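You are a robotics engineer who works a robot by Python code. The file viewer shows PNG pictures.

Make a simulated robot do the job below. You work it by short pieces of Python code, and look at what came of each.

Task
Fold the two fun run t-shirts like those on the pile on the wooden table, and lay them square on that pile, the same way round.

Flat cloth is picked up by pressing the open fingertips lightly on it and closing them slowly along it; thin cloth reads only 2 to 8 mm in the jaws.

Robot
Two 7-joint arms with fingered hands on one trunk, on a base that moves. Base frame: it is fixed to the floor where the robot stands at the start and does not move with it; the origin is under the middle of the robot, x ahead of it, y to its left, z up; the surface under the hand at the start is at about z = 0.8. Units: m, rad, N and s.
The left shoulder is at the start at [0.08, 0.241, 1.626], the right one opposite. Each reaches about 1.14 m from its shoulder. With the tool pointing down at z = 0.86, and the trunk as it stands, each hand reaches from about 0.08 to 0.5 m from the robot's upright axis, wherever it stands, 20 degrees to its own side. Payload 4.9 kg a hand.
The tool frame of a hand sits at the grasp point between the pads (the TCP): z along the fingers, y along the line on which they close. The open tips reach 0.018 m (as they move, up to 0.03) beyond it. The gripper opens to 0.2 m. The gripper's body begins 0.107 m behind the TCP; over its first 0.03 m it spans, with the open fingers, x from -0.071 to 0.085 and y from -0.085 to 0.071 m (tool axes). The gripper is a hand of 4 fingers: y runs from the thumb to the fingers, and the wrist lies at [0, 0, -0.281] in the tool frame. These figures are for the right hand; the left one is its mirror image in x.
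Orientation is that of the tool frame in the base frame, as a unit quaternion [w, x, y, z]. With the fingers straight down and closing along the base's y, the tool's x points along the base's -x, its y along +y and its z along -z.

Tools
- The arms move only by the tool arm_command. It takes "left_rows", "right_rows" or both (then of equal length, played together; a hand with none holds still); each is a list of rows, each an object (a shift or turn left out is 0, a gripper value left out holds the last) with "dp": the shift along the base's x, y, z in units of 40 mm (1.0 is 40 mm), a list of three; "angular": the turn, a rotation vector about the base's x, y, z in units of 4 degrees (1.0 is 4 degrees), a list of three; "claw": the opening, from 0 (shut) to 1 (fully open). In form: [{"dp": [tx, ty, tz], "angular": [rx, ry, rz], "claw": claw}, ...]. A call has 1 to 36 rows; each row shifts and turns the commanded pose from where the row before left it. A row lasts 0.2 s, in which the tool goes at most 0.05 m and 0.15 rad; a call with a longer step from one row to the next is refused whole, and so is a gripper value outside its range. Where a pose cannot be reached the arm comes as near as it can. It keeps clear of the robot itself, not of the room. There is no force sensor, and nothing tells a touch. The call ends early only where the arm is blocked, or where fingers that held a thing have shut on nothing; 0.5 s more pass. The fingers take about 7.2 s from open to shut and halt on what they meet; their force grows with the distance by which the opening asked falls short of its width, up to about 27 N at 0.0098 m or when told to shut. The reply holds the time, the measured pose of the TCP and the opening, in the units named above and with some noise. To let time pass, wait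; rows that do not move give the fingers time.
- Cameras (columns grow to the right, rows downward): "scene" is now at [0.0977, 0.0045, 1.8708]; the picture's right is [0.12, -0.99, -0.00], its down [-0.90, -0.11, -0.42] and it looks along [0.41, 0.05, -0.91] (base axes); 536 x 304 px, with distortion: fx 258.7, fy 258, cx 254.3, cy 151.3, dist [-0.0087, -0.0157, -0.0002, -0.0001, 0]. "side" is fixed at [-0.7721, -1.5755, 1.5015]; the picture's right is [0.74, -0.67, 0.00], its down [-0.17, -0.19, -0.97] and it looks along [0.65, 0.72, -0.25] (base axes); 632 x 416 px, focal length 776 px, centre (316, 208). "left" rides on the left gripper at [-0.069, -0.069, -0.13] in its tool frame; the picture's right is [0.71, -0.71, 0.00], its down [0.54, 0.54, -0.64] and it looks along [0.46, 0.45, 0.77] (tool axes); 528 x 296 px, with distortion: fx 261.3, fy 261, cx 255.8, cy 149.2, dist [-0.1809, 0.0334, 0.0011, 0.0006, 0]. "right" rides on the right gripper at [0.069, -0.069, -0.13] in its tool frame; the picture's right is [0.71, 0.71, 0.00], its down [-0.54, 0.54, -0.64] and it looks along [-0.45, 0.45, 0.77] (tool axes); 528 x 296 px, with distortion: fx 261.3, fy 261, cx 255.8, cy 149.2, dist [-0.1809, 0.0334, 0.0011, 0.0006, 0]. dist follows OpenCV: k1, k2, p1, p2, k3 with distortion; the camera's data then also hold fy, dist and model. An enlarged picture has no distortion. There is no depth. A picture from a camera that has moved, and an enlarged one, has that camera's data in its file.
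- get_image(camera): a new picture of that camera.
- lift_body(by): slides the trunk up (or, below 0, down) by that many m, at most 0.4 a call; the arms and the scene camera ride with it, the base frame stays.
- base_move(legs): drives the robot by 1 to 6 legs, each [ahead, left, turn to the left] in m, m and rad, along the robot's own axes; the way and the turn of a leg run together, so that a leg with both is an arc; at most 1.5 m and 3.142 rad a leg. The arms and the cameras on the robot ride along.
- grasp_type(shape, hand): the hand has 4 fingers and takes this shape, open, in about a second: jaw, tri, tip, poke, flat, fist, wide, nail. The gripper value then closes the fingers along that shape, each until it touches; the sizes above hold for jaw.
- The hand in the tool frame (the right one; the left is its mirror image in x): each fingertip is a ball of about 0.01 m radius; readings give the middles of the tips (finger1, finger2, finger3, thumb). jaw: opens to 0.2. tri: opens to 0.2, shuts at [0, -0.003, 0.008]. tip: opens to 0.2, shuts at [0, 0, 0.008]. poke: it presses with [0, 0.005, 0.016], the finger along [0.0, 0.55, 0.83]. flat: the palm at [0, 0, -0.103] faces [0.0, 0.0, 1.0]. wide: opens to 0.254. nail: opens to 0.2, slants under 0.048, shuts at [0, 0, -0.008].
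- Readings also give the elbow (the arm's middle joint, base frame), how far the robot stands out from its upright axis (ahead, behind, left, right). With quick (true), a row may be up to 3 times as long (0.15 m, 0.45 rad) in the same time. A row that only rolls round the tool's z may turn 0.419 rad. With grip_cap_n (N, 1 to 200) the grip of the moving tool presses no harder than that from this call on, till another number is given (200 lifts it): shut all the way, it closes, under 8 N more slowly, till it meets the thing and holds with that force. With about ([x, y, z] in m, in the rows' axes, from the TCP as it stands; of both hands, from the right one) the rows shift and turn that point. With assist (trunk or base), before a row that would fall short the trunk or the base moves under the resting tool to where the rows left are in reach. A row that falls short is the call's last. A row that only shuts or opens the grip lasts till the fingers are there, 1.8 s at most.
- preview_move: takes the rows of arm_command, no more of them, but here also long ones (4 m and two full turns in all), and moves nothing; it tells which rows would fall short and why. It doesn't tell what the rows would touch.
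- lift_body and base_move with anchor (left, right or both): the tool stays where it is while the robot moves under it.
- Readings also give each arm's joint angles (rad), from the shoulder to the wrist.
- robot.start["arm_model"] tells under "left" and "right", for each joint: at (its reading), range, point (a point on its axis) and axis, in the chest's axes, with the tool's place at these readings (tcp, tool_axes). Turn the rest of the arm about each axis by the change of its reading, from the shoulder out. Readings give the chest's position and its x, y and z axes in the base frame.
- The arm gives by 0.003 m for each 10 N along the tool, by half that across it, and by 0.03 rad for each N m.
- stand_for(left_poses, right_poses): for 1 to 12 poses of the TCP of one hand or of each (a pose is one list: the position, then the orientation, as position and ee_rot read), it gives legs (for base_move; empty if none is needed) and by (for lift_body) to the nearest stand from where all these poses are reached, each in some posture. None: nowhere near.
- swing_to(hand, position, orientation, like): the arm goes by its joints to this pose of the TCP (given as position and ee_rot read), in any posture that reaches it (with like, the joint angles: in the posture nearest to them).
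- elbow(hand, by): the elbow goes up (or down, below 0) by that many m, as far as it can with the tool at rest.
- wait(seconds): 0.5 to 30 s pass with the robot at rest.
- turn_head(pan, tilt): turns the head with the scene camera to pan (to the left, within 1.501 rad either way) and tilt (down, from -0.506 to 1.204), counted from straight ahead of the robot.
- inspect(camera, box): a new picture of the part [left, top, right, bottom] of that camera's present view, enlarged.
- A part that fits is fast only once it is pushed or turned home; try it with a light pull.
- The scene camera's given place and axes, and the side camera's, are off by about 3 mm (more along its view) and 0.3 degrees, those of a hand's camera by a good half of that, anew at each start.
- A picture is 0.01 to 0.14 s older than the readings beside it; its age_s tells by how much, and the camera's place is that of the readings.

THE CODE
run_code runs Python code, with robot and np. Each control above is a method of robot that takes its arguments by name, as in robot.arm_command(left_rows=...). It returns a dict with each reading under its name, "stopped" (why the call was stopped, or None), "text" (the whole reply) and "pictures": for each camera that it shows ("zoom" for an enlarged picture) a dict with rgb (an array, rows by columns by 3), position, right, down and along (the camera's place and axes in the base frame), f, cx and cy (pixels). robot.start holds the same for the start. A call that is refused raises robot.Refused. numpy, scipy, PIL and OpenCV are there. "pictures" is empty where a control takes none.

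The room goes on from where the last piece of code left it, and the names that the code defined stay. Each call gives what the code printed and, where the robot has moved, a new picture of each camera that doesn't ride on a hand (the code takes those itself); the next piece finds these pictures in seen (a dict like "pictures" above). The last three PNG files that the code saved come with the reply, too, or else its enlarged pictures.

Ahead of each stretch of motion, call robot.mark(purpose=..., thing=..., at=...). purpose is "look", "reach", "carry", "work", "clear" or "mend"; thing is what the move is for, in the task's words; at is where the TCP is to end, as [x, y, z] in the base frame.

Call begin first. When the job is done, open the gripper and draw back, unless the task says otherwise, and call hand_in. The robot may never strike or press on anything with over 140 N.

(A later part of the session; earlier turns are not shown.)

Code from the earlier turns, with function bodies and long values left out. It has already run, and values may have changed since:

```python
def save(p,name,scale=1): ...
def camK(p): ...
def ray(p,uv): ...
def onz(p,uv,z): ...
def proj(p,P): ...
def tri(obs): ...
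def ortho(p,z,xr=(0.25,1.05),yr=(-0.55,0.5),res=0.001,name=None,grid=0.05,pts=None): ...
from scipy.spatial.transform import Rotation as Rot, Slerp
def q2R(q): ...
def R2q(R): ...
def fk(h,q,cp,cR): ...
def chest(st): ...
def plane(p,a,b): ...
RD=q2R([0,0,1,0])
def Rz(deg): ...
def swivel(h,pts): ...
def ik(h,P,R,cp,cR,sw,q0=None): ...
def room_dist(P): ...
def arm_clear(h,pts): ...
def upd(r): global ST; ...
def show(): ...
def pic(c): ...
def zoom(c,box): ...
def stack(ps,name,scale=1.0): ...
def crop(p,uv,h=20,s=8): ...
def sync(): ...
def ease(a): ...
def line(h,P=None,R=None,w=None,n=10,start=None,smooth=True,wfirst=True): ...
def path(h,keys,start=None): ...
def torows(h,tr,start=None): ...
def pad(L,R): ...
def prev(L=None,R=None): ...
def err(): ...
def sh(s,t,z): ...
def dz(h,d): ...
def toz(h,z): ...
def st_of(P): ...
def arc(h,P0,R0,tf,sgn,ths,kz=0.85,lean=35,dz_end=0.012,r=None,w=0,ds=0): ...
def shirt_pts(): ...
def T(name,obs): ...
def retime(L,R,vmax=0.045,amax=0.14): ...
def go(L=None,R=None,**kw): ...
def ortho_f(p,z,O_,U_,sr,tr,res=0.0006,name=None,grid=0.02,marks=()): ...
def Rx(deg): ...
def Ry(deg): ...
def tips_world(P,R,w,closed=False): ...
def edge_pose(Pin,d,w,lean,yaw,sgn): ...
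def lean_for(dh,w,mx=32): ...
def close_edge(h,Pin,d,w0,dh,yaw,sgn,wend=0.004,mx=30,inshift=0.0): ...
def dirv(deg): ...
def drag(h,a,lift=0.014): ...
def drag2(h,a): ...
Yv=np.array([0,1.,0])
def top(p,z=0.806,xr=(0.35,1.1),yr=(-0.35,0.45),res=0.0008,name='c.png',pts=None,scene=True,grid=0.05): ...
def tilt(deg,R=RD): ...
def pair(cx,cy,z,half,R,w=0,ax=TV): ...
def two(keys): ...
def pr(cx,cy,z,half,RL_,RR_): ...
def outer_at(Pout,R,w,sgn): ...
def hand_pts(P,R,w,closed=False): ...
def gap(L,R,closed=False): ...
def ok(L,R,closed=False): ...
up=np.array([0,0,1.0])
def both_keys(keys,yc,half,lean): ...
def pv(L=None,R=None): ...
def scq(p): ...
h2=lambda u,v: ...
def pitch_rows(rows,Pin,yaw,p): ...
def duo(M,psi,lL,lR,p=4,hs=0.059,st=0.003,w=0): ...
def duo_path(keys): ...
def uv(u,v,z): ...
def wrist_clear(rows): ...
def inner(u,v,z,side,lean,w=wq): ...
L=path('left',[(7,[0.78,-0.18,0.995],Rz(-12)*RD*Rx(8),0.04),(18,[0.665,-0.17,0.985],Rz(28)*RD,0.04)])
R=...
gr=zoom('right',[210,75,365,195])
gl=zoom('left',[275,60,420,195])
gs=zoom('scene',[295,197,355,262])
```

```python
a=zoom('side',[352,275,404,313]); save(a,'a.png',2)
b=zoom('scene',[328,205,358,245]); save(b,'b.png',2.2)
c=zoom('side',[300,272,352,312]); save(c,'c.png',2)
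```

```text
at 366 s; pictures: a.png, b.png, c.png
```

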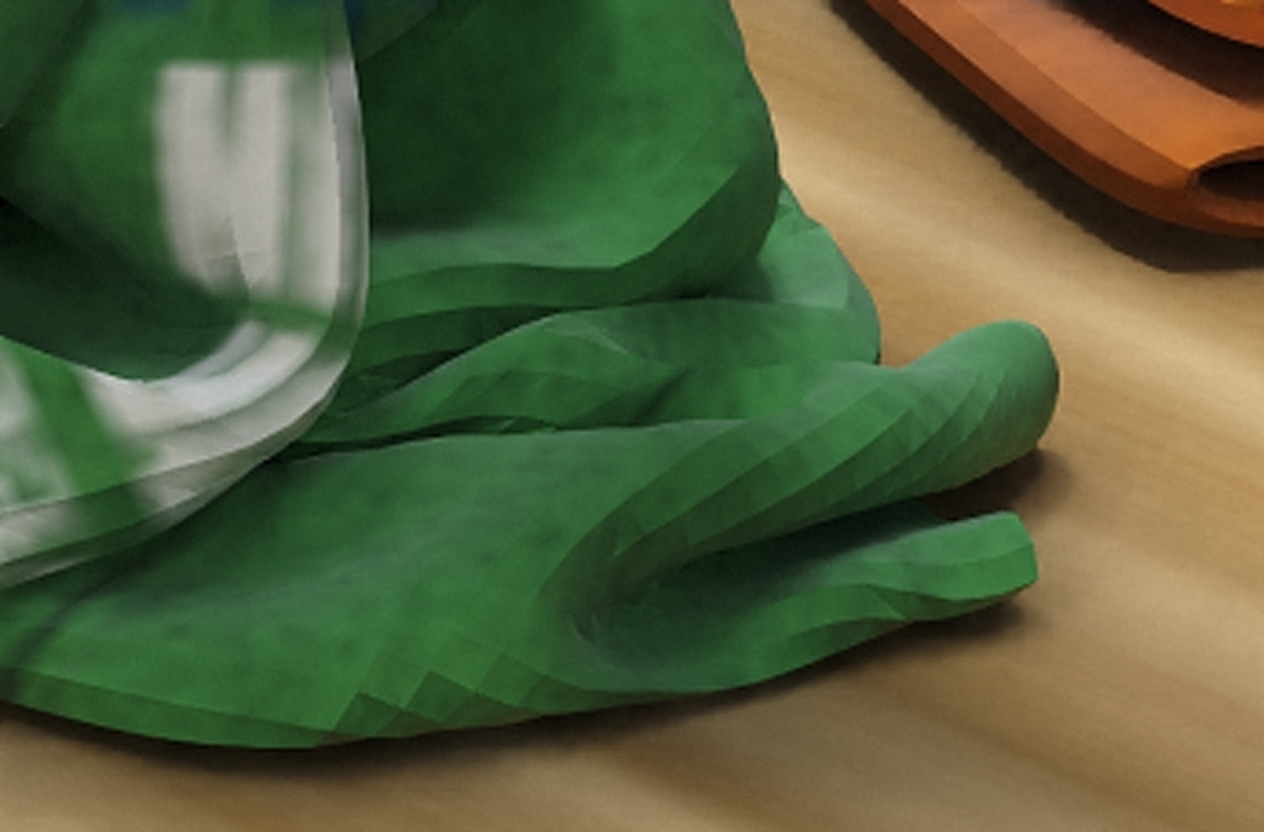

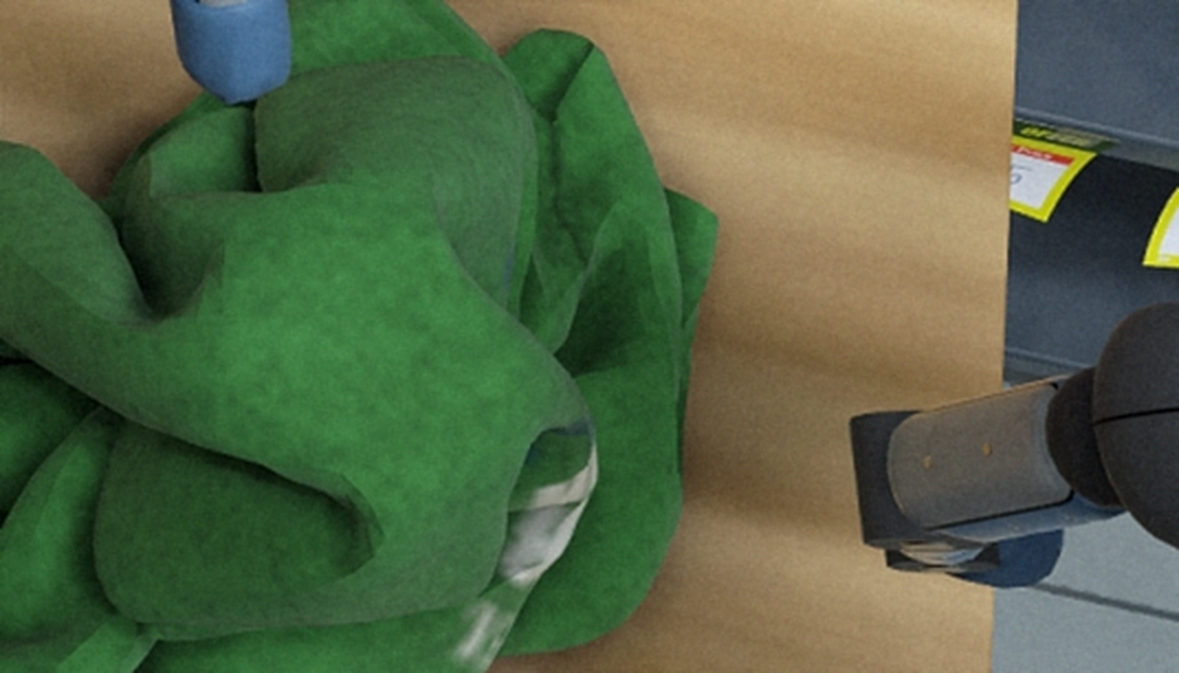

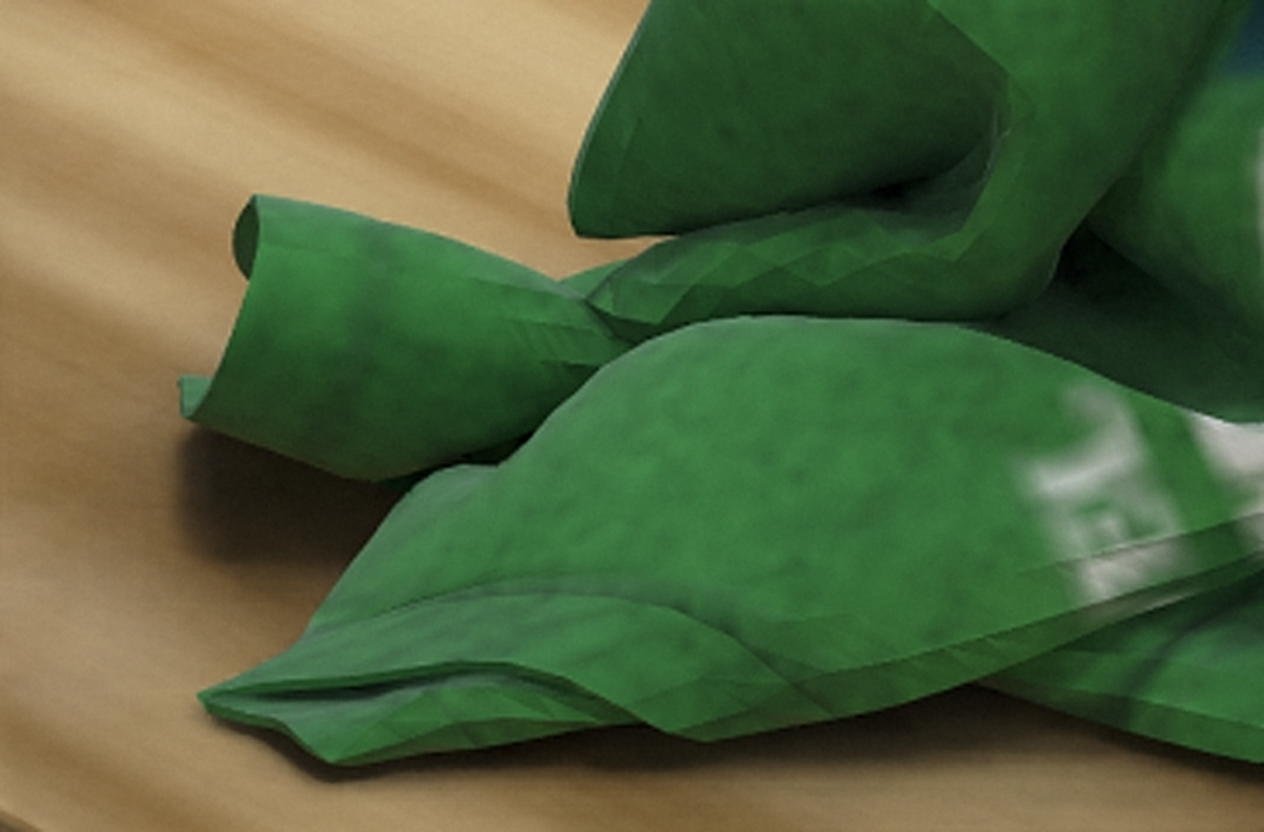

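```python
sa=a; sb=scq(b); sc_=c
def TT(nm,obs):
    P,e=tri(obs); print(nm,P.round(4),np.round(e,4)); return P
TT('Btip',[(sa,(1030/2,550/2)),(sb,(717/2.2,218/2.2)),(gl,(1107/2.4,102/2.4))])
TT('Btip2',[(sb,(717/2.2,218/2.2)),(gl,(1107/2.4,102/2.4))])
TT('lobe end',[(sa,(1035/2,345/2)),(sb,(590/2.2,42/2.2)),(gl,(1010/2.4,12/2.4)),(gr,(205/2.4,325/2.4))])
TT('lobe end2',[(gl,(1010/2.4,12/2.4)),(gr,(205/2.4,325/2.4))])
gs2=scq(gs)
save(gs,'c.png',2.4)
for P in [(0.41,-0.24,0.83)]: print(proj(gs2,np.array(P))*2.4)
TT('Atop',[(sc_,(255/2,197/2)),(gr,(1132/2.4,305/2.4))])
TT('neckA',[(sc_,(200/2,697/2)),(gr,(1158/2.4,97/2.4))])
TT('Afar',[(gl,(340/2.4,505/2.4)),(gr,(965/2.4,517/2.4))])
```

```text
Btip [ 0.5569 -0.3952  0.8104] [0.0017 0.0025 0.0026]
Btip2 [ 0.5561 -0.3978  0.8048] [0.0011 0.0011]
lobe end [ 0.5926 -0.3655  0.8161] [0.0033 0.0016 0.0027 0.0026]
lobe end2 [ 0.5937 -0.366   0.8125] [0.001 0.001]
[[471.85308245 616.82740228]]
Atop [ 0.4086 -0.2466  0.8518] [0.0064 0.0064]
neckA [ 0.3817 -0.262   0.8044] [0.002 0.002]
Afar [ 0.4798 -0.1768  0.8086] [0.0006 0.0006]
at 366 s; pictures: c.png
```

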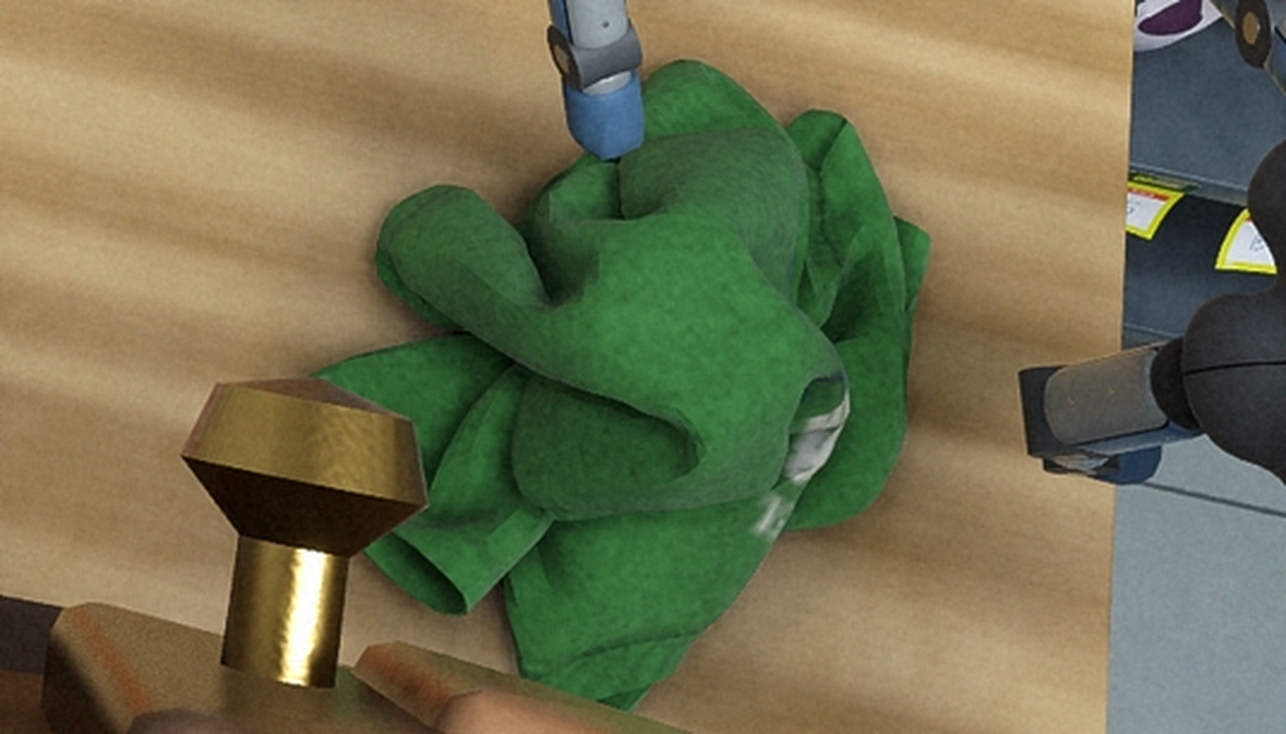

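```python
yw=-5; dB=Rz(yw).apply(-Yv); w0=0.038; dh=0.006
PinB=np.array([0.548,-0.366,0.8095+dh])
PB,RB=edge_pose(PinB,dB,w0,lean_for(dh,w0),yw,-1)
robot.mark(purpose='reach',thing='green t-shirt, sleeve',at=PB.tolist())
L=path('left',[(4,[0.65,-0.19,0.985],Rz(22)*RD,w0),(14,[0.555,-0.375,0.975],Rz(-3)*RD*Rx(-3),w0),(21,PB+up*0.05,RB,w0)])
R=path('right',[(12,[0.33,-0.60,0.99],Rz(0)*RD,0.04)])
cl=close_edge('left',PinB,dB,w0,dh,yw,-1,mx=13)
print(wrist_clear(L),wrist_clear(R))
print(pv(L+[[PB,RB,w0]]+cl,R))
if ok(L,R):
    go(L,R); show()
    pl=zoom('left',[100,0,440,220]); save(pl,'a.png',2)
    top(pl,0.812,xr=(0.46,0.64),yr=(-0.46,-0.30),res=0.0003,name='c.png',scene=False,grid=0.01,pts=[PinB])
    save(zoom('side',[298,228,414,316]),'b.png',2)
```

```text
[0.54, 0.349, 0.091] [0.808, 0.522, 0.163]
every row is in reach
hand gap 0.128 at 0 walls/shelf [0.501 0.264 0.056]
every row is in reach
left fingertips at the last pose, as now bent (base frame): [[0.691, -0.41, 0.883], [0.548, -0.365, 0.866], [0.401, -0.384, 0.884], [0.543, -0.424, 0.859]]
right fingertips at the last pose, as now bent (base frame): [[0.184, -0.599, 1.003], [0.33, -0.57, 0.982], [0.476, -0.6, 1.002], [0.33, -0.63, 0.982]]
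left [ 0.5456 -0.3953  0.8707] w 0.0371 zax [ 0.    0.11 -0.99] q [-0.81  0.56 -0.75  1.04  0.36 -1.59  2.93] elb [0.477, -0.019, 1.225] sw 26 clr [0.185, 0.45, 0.095]
right [ 0.3294 -0.5999  0.9899] w 0.041 zax [-0. -0. -1.] q [-0.14 -0.93  0.92  2.27  0.68 -1.58 -2.08] elb [-0.019, -0.371, 1.299] sw 65 clr [0.665, 0.649, 0.287]
t 370.5 base [0.2391, -0.0476, 0.001] chest [0.2365, -0.0535, 1.5861]
at 370 s; pictures: scene, side, a.png, c.png, b.png
```

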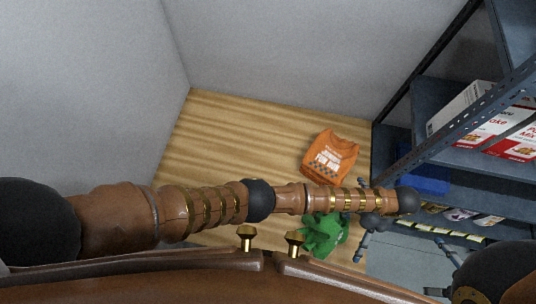

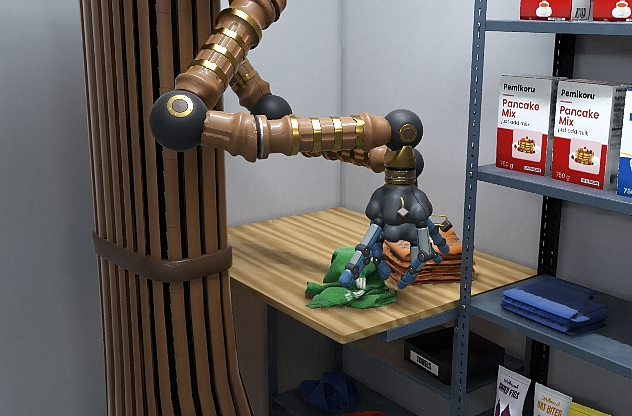

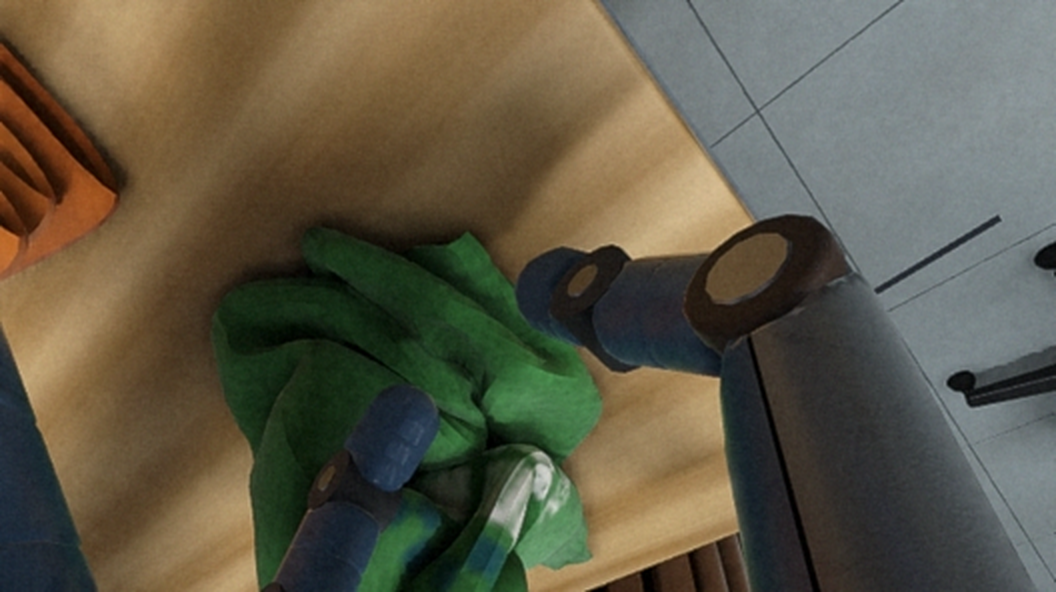

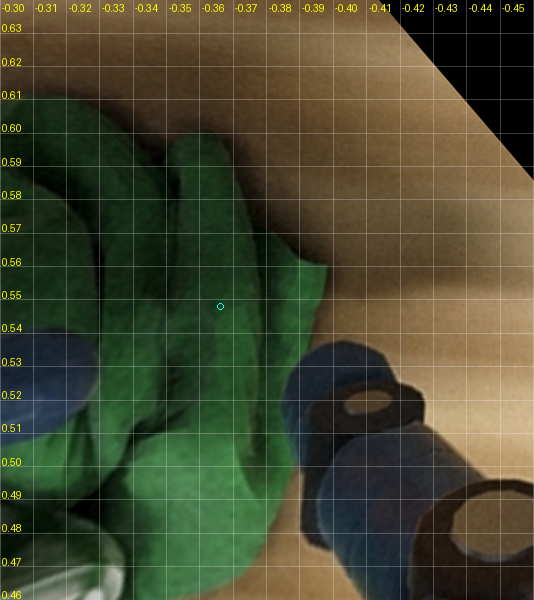

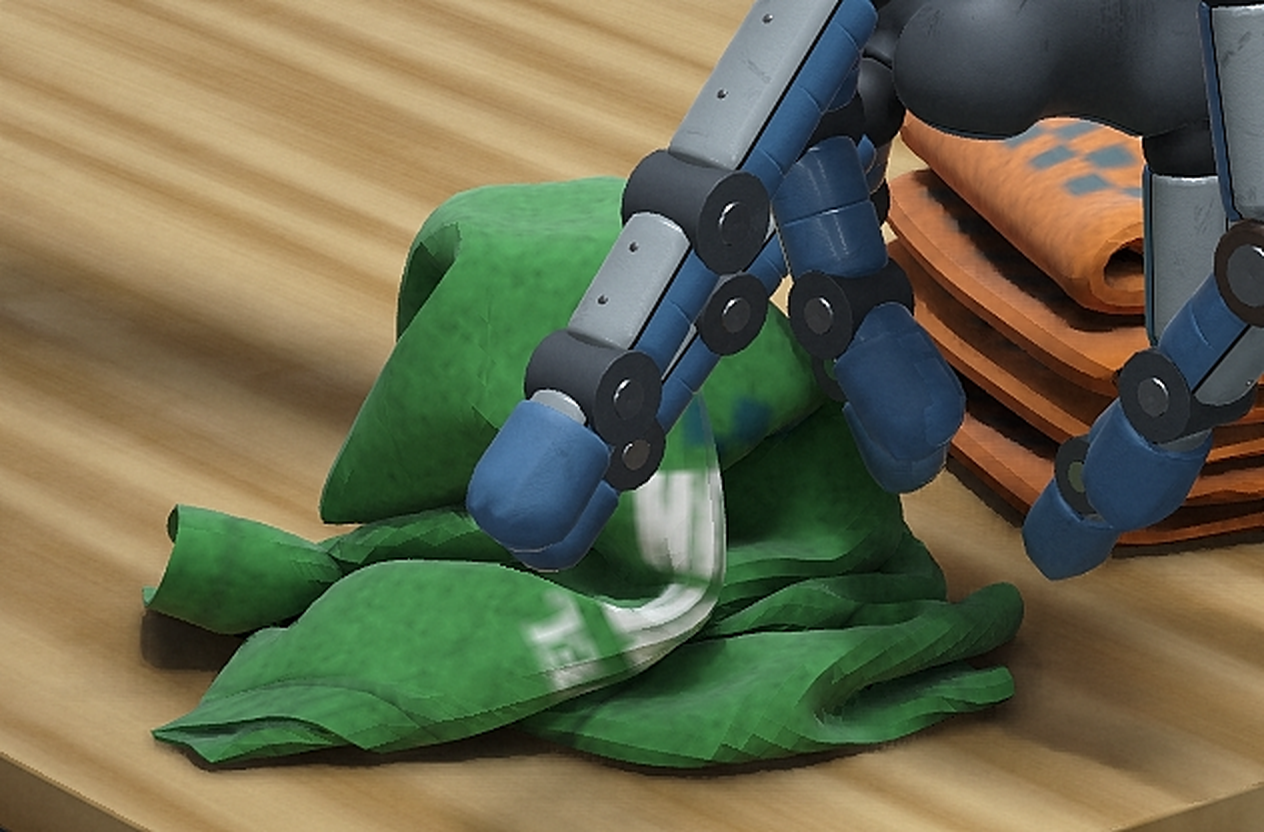

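```python
PinB=np.array([0.547,-0.361,0.8095+dh])
PB,RB=edge_pose(PinB,dB,w0,lean_for(dh,w0),yw,-1)
L=line('left',PB,RB,w0,n=7)+close_edge('left',PinB,dB,w0,dh,yw,-1,mx=14)
if ok(L,None):
    go(L,None)
    save(zoom('left',[130,20,400,200]),'a.png',1.6)
    robot.mark(purpose='carry',thing='green t-shirt',at=[0.58,0.1,1.15])
    L=path('left',[(6,[0.545,-0.378,0.90],Rz(-5)*RD*Rx(-8),0),(14,[0.53,-0.34,1.08],Rz(-5)*RD,0)])
    if ok(L,None,True):
        go(L,None); show()
        save(zoom('side',[250,130,450,320]),'b.png',2)
        save(zoom('right',[0,0,528,296]),'c.png',2)
```

```text
hand gap 0.129 at 0 walls/shelf [0.757 0.34  0.057]
every row is in reach
left fingertips at the last pose, as now bent (base frame): [[0.691, -0.39, 0.833], [0.549, -0.344, 0.82], [0.401, -0.365, 0.833], [0.544, -0.4, 0.806]]
hand gap 0.151 at 4 walls/shelf [0.7   0.372 0.08 ]
left hand would fall short: row 13 (row 13: joint 6, 7 at its end (1 is at the shoulder); short by 0.014 m and 0.0 rad; another posture of the arm reaches the last pose; with assist the robot looks for a place from which the rows are in reach)
left fingertips at the last pose, as now bent (base frame): [[0.659, -0.351, 1.08], [0.531, -0.331, 1.068], [0.403, -0.328, 1.081], [0.53, -0.348, 1.07]]
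at 374 s; pictures: scene, side, a.png
```

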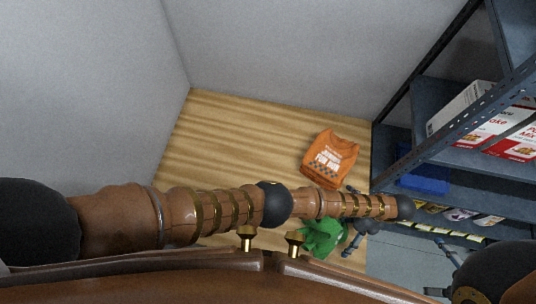

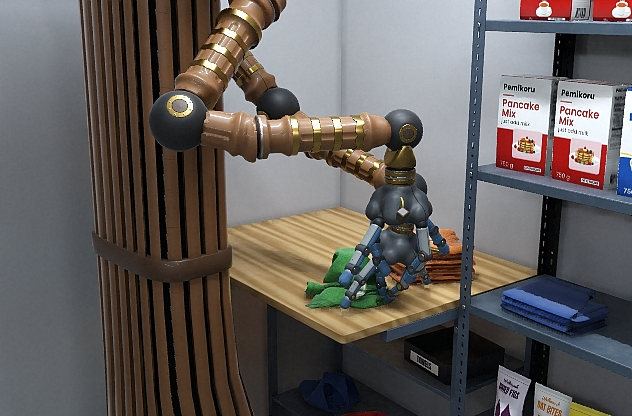

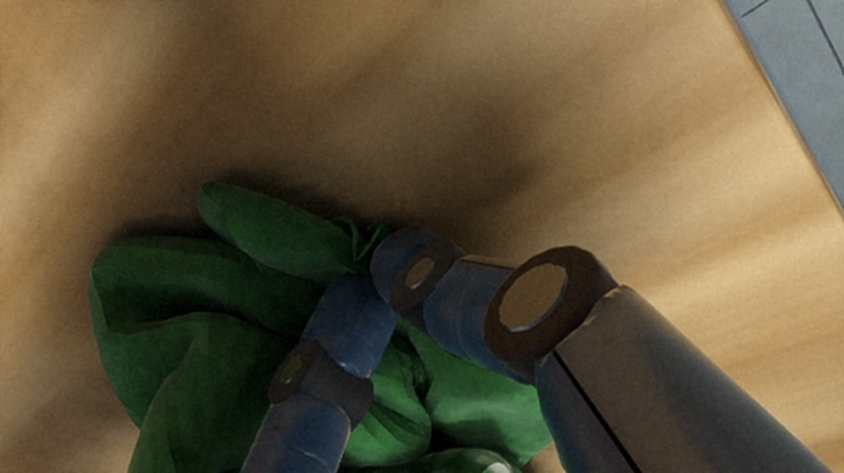

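```python
L=path('left',[(6,[0.545,-0.376,0.90],Rz(-8)*RD*Rx(-2),0),(15,[0.535,-0.31,1.09],Rz(-15)*RD*Rx(25),0)])
if ok(L,None,True):
    go(L,None); show()
    save(zoom('side',[250,130,450,320]),'b.png',2)
    save(zoom('right',[0,0,528,296]),'c.png',2)
    save(zoom('left',[0,0,528,296]),'a.png',2)
```

```text
hand gap 0.156 at 2 walls/shelf [0.63  0.372 0.076]
every row is in reach
left fingertips at the last pose, as now bent (base frame): [[0.66, -0.343, 1.09], [0.536, -0.307, 1.075], [0.412, -0.276, 1.091], [0.532, -0.321, 1.084]]
left [ 0.5346 -0.3102  1.0905] w 0.0 zax [-0.11 -0.41 -0.91] q [-0.39  0.15 -0.66  2.05  0.41 -1.82  2.54] elb [0.398, 0.131, 1.149] sw 6 clr [0.184, 0.45, 0.255]
right [ 0.3292 -0.6     0.9899] w 0.041 zax [-0. -0. -1.] q [-0.14 -0.93  0.92  2.27  0.69 -1.58 -2.08] elb [-0.018, -0.372, 1.298] sw 65 clr [0.664, 0.649, 0.287]
t 377.7 base [0.2391, -0.0476, 0.001] chest [0.2363, -0.0522, 1.5861]
at 380 s; pictures: scene, side, b.png, c.png, a.png
```

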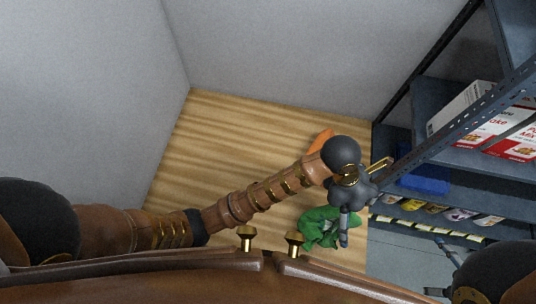

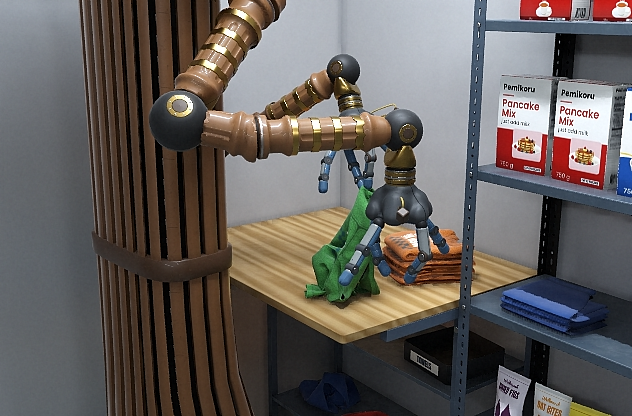

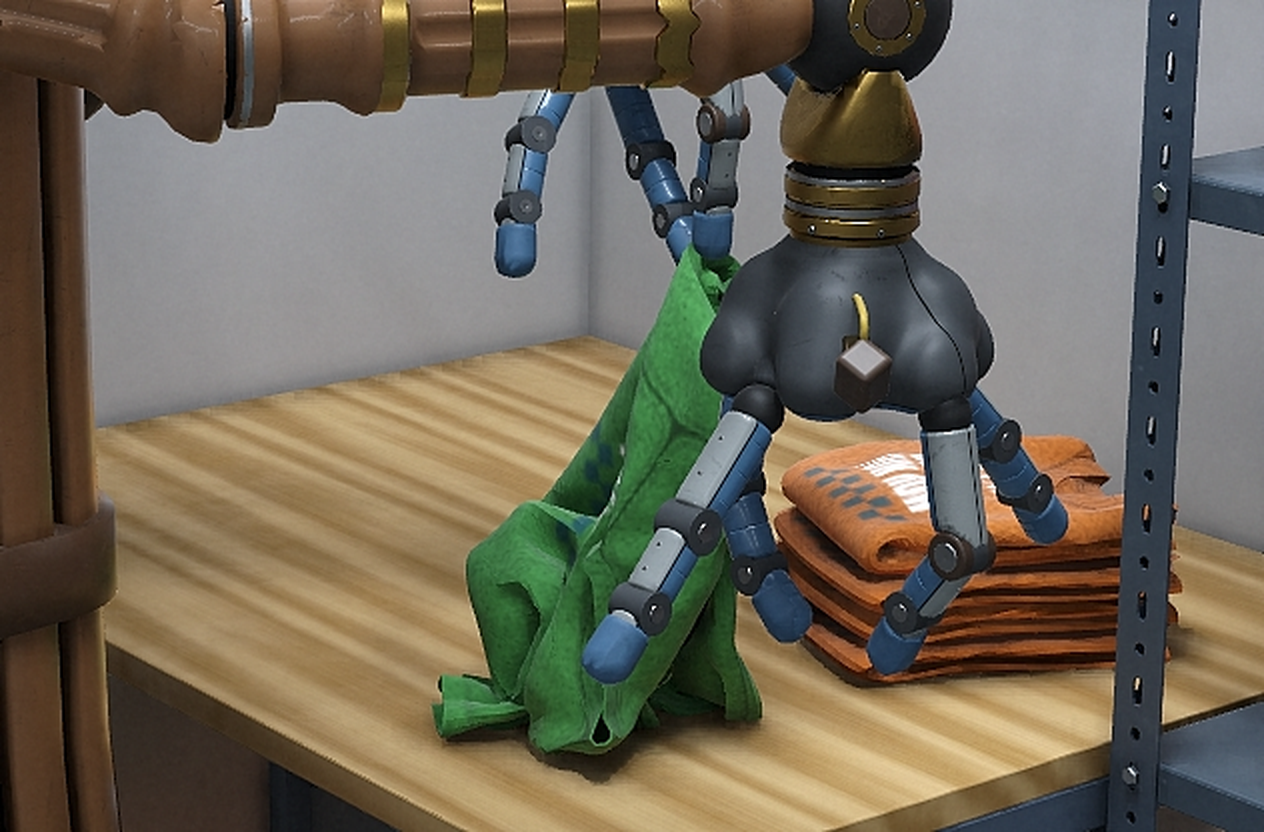

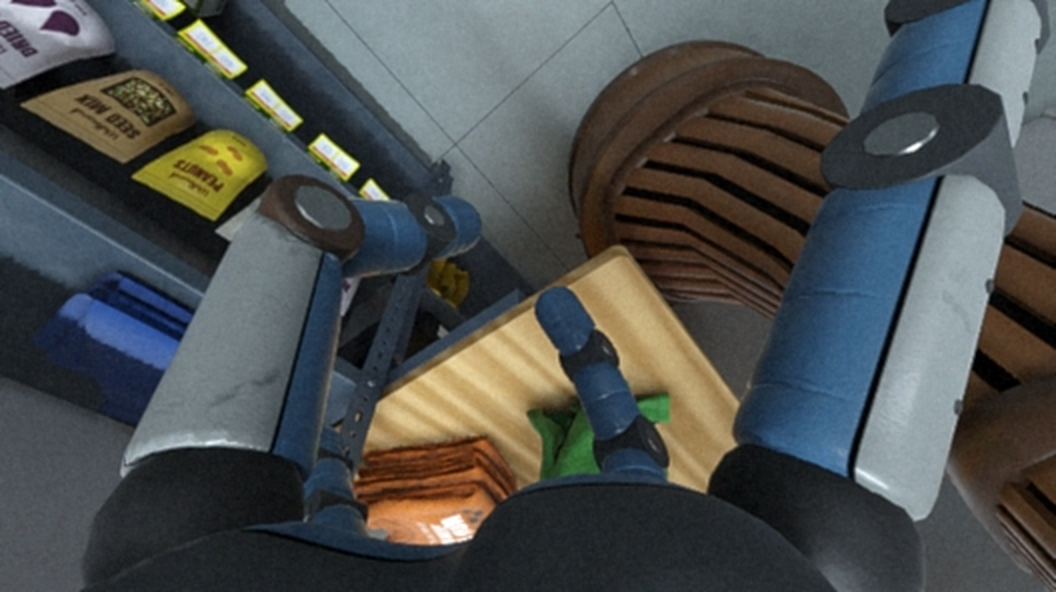

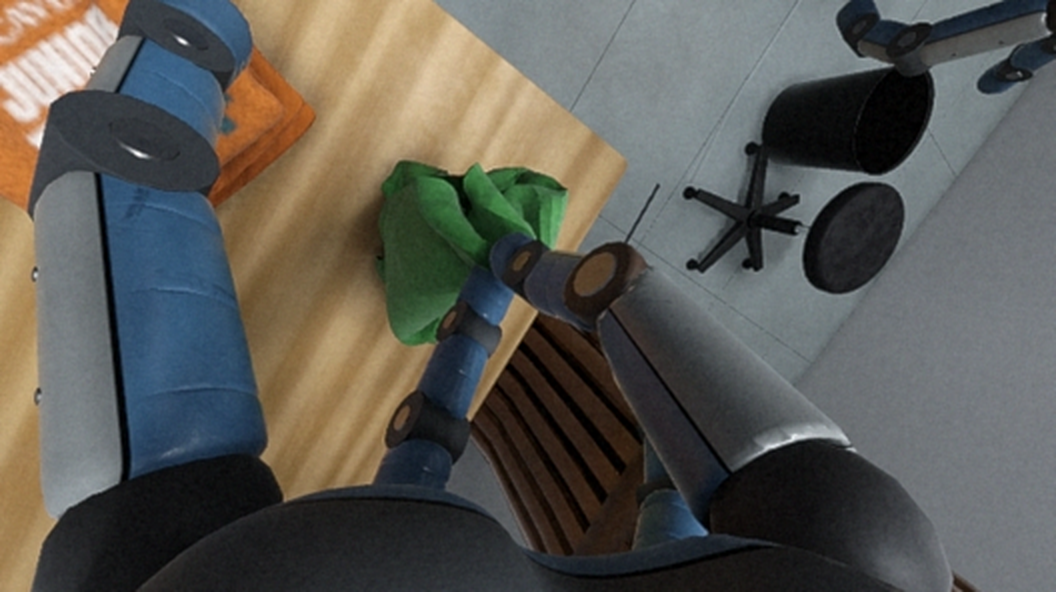

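```python
def zt(v,ydir):
    z=np.array(v,float); z/=np.linalg.norm(z); y=np.array(ydir,float); y-=z*(y@z); y/=np.linalg.norm(y)
    return Rot.from_matrix(np.array([np.cross(y,z),y,z]).T)
RLh=zt([0.42,-0.36,-0.83],[0.2,1,0])
L=path('left',[(7,[0.60,-0.17,1.135],zt([0.2,-0.42,-0.88],[0.25,1,0]),0),(17,[0.71,0.03,1.13],RLh,0)])
R=path('right',[(5,[0.335,-0.59,0.99],RD,0.04),(17,[0.41,-0.40,0.98],RD,0.04)])
if ok(L,R):
    go(L,R); show()
    save(zoom('side',[230,130,430,320]),'b.png',2)
    save(zoom('right',[0,0,528,296]),'a.png',2)
    save(zoom('scene',[230,150,370,265]),'c.png',2.2)
```

```text
hand gap 0.264 at 0 walls/shelf [0.284 0.24  0.127]
every row is in reach
left fingertips at the last pose, as now bent (base frame): [[0.81, 0.008, 1.183], [0.717, 0.036, 1.115], [0.614, 0.048, 1.067], [0.712, 0.023, 1.125]]
right fingertips at the last pose, as now bent (base frame): [[0.264, -0.399, 0.993], [0.41, -0.37, 0.972], [0.556, -0.4, 0.992], [0.41, -0.43, 0.972]]
left [0.71   0.0303 1.1302] w 0.0 zax [ 0.42 -0.36 -0.84] q [ 0.03 -0.24 -0.22  2.48  0.24 -1.73  1.56] elb [0.247, 0.181, 1.142] sw -4 clr [0.182, 0.451, 0.566]
right [ 0.4097 -0.3988  0.9797] w 0.041 zax [-0. -0. -1.] q [-0.07 -0.87  0.36  2.49  0.27 -1.65 -1.71] elb [0.001, -0.329, 1.269] sw 42 clr [0.661, 0.586, 0.23]
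t 385.0 base [0.2391, -0.0476, 0.001] chest [0.2362, -0.05, 1.5856]
at 386 s; pictures: scene, side, b.png, a.png, c.png
```

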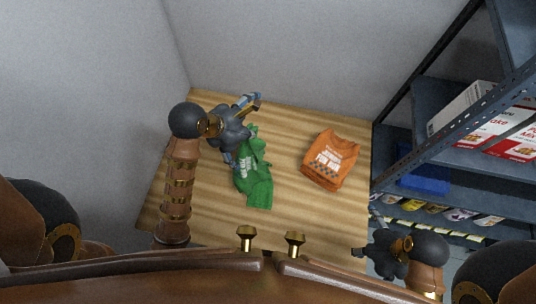

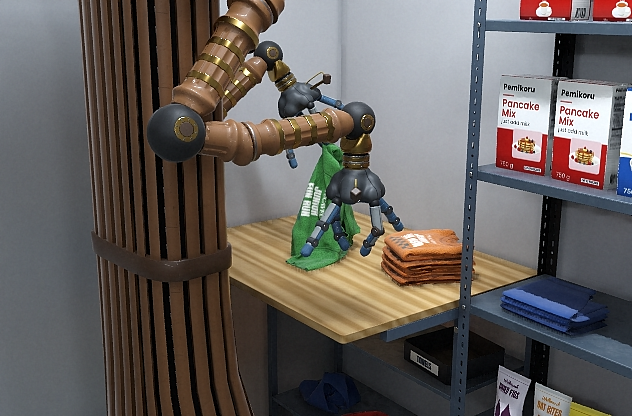

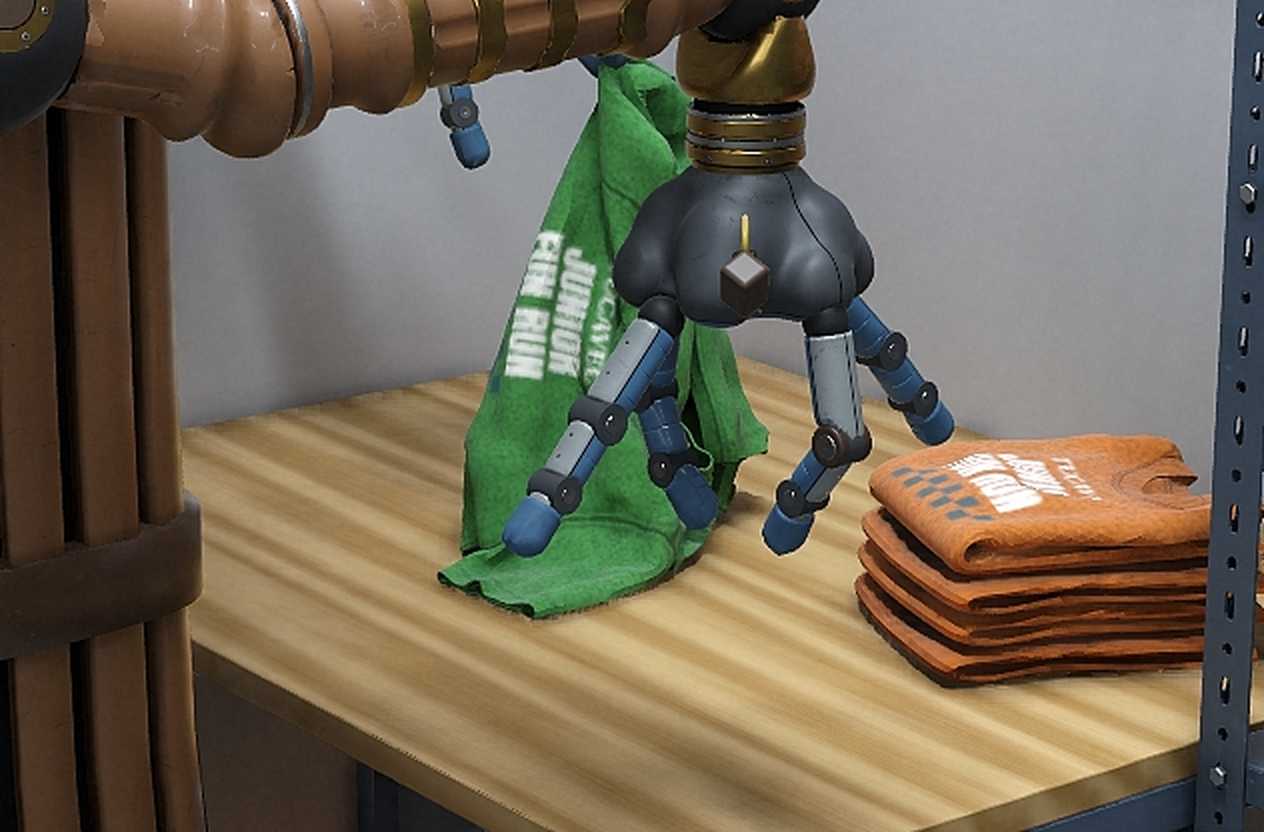

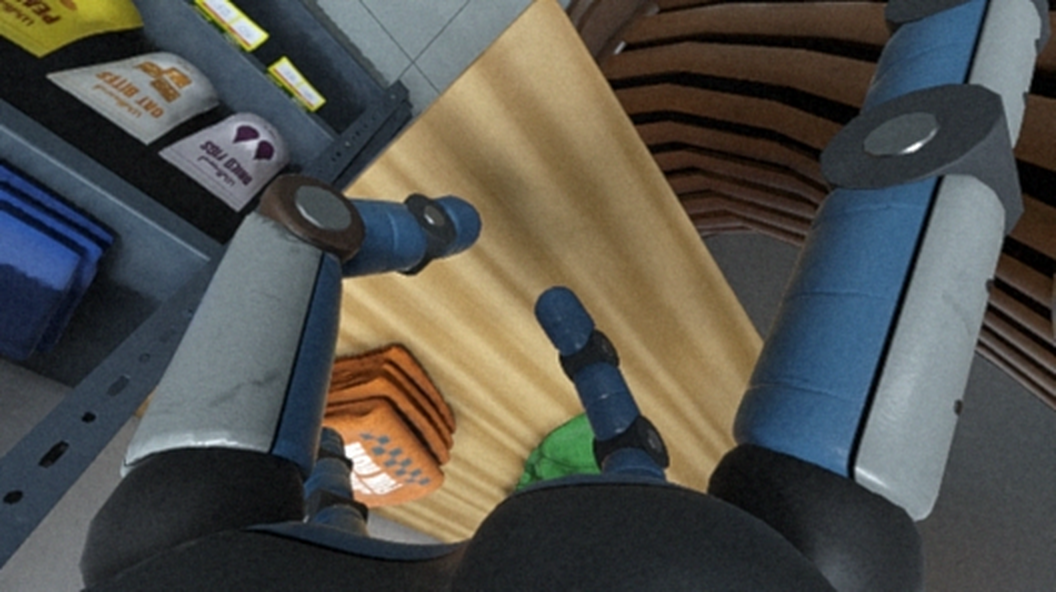

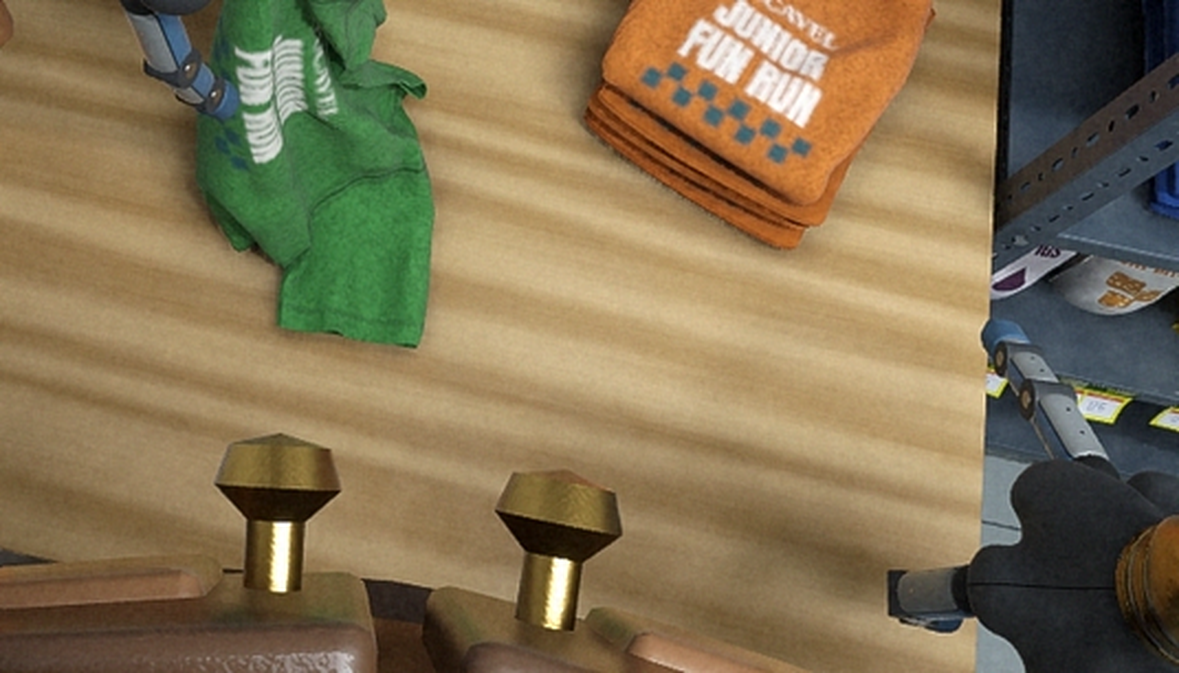

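```python
s=zoom('scene',[225,150,305,225]); top(s,0.805,xr=(0.5,0.8),yr=(-0.18,0.12),res=0.00035,name='c.png',grid=0.02)
save(zoom('side',[275,215,365,280]),'b.png',2)
save(zoom('left',[0,0,528,296]),'a.png',2)
```

```text
at 386 s; pictures: c.png, b.png, a.png
```

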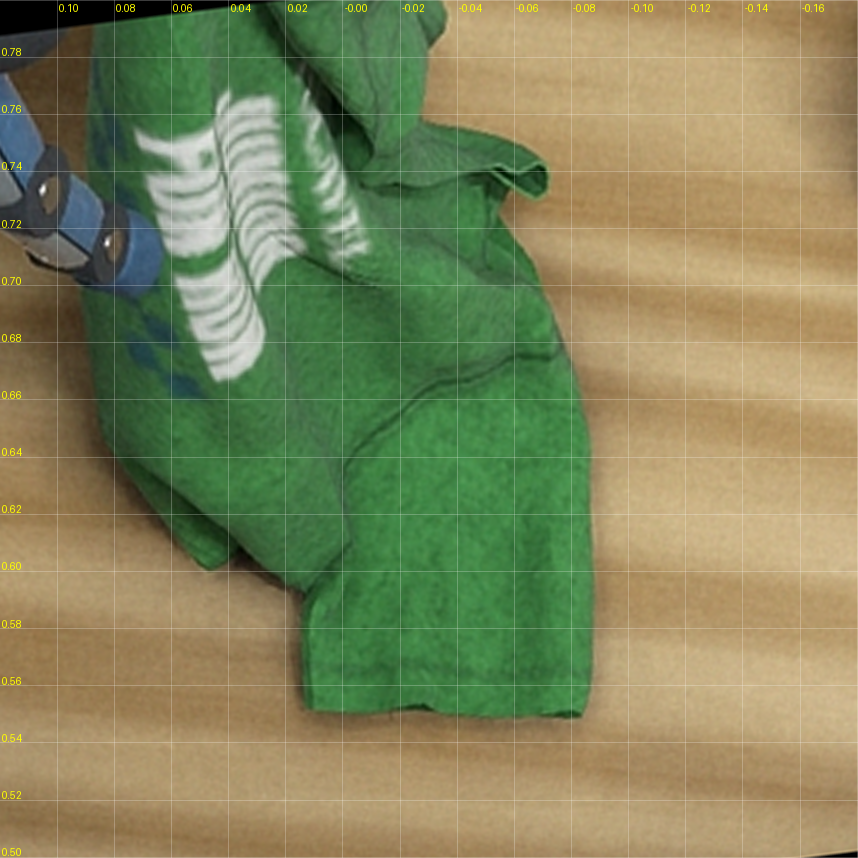

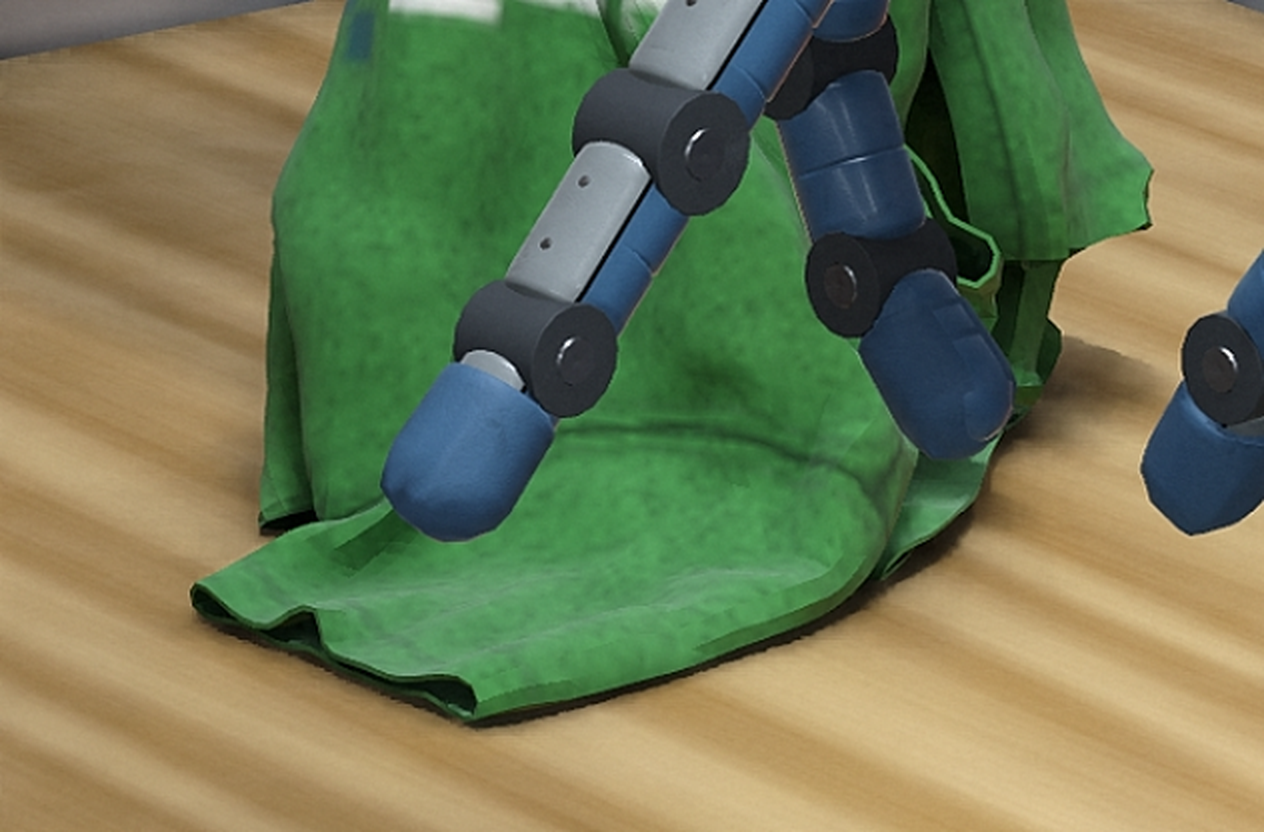

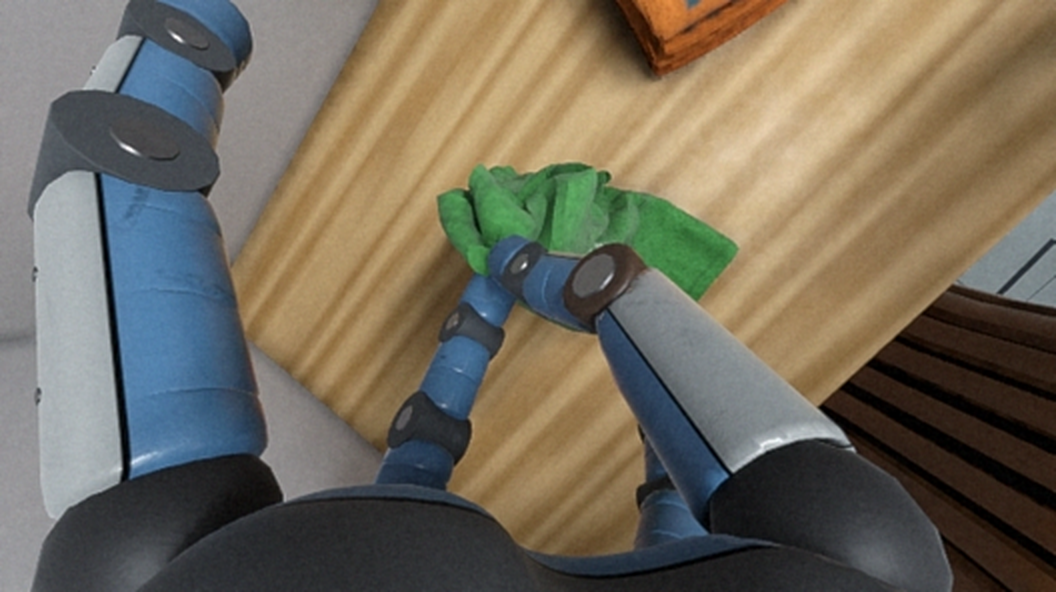

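```python
dh=0.003; w0=0.038; yw=0
PinA=np.array([0.573,-0.052,0.8095+dh])
PA,RA=edge_pose(PinA,-Yv,w0,lean_for(dh,w0),0,-1)
robot.mark(purpose='reach',thing='green t-shirt, other sleeve',at=PA.tolist())
R=path('right',[(11,PA+[-0.012,-0.025,0.06],RA,w0),(15,PA+[0,0,0.014],RA,w0),(18,PA,RA,w0)])
cr=close_edge('right',PinA,-Yv,w0,dh,0,-1)
R2=line('right',cr[-1][0]+[0.01,-0.012,0.05],RD*Rx(-10),0,n=6,start=cr[-1])
if ok(None,R+cr+R2):
    go(None,R+cr); 
    save(zoom('right',[128,20,398,200]),'a.png',1.6)
    robot.mark(purpose='carry',thing='green t-shirt, spread by its sleeves',at=[0.95,-0.15,1.25])
    go(None,R2); show()
    save(zoom('side',[230,130,430,320]),'b.png',2)
    save(zoom('right',[0,0,528,296]),'c.png',2)
```

```text
hand gap 0.103 at 33 walls/shelf [0.284 0.24  0.131]
every row is in reach
right fingertips at the last pose, as now bent (base frame): [[0.437, -0.078, 0.882], [0.583, -0.046, 0.866], [0.729, -0.079, 0.881], [0.582, -0.105, 0.856]]
left [0.7109 0.0311 1.1299] w 0.0 zax [ 0.42 -0.36 -0.84] q [ 0.03 -0.24 -0.22  2.48  0.24 -1.73  1.56] elb [0.247, 0.181, 1.142] sw -4 clr [0.18, 0.45, 0.567]
right [ 0.5822 -0.0761  0.869 ] w 0.0 zax [-0.01  0.17 -0.99] q [-0.1  -0.35 -0.32  1.99  0.06 -1.59 -1.16] elb [0.202, -0.289, 1.151] sw -10 clr [0.498, 0.438, 0.313]
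t 394.3 base [0.2391, -0.0476, 0.001] chest [0.2376, -0.0488, 1.5855]
at 394 s; pictures: scene, side, a.png, b.png, c.png
```

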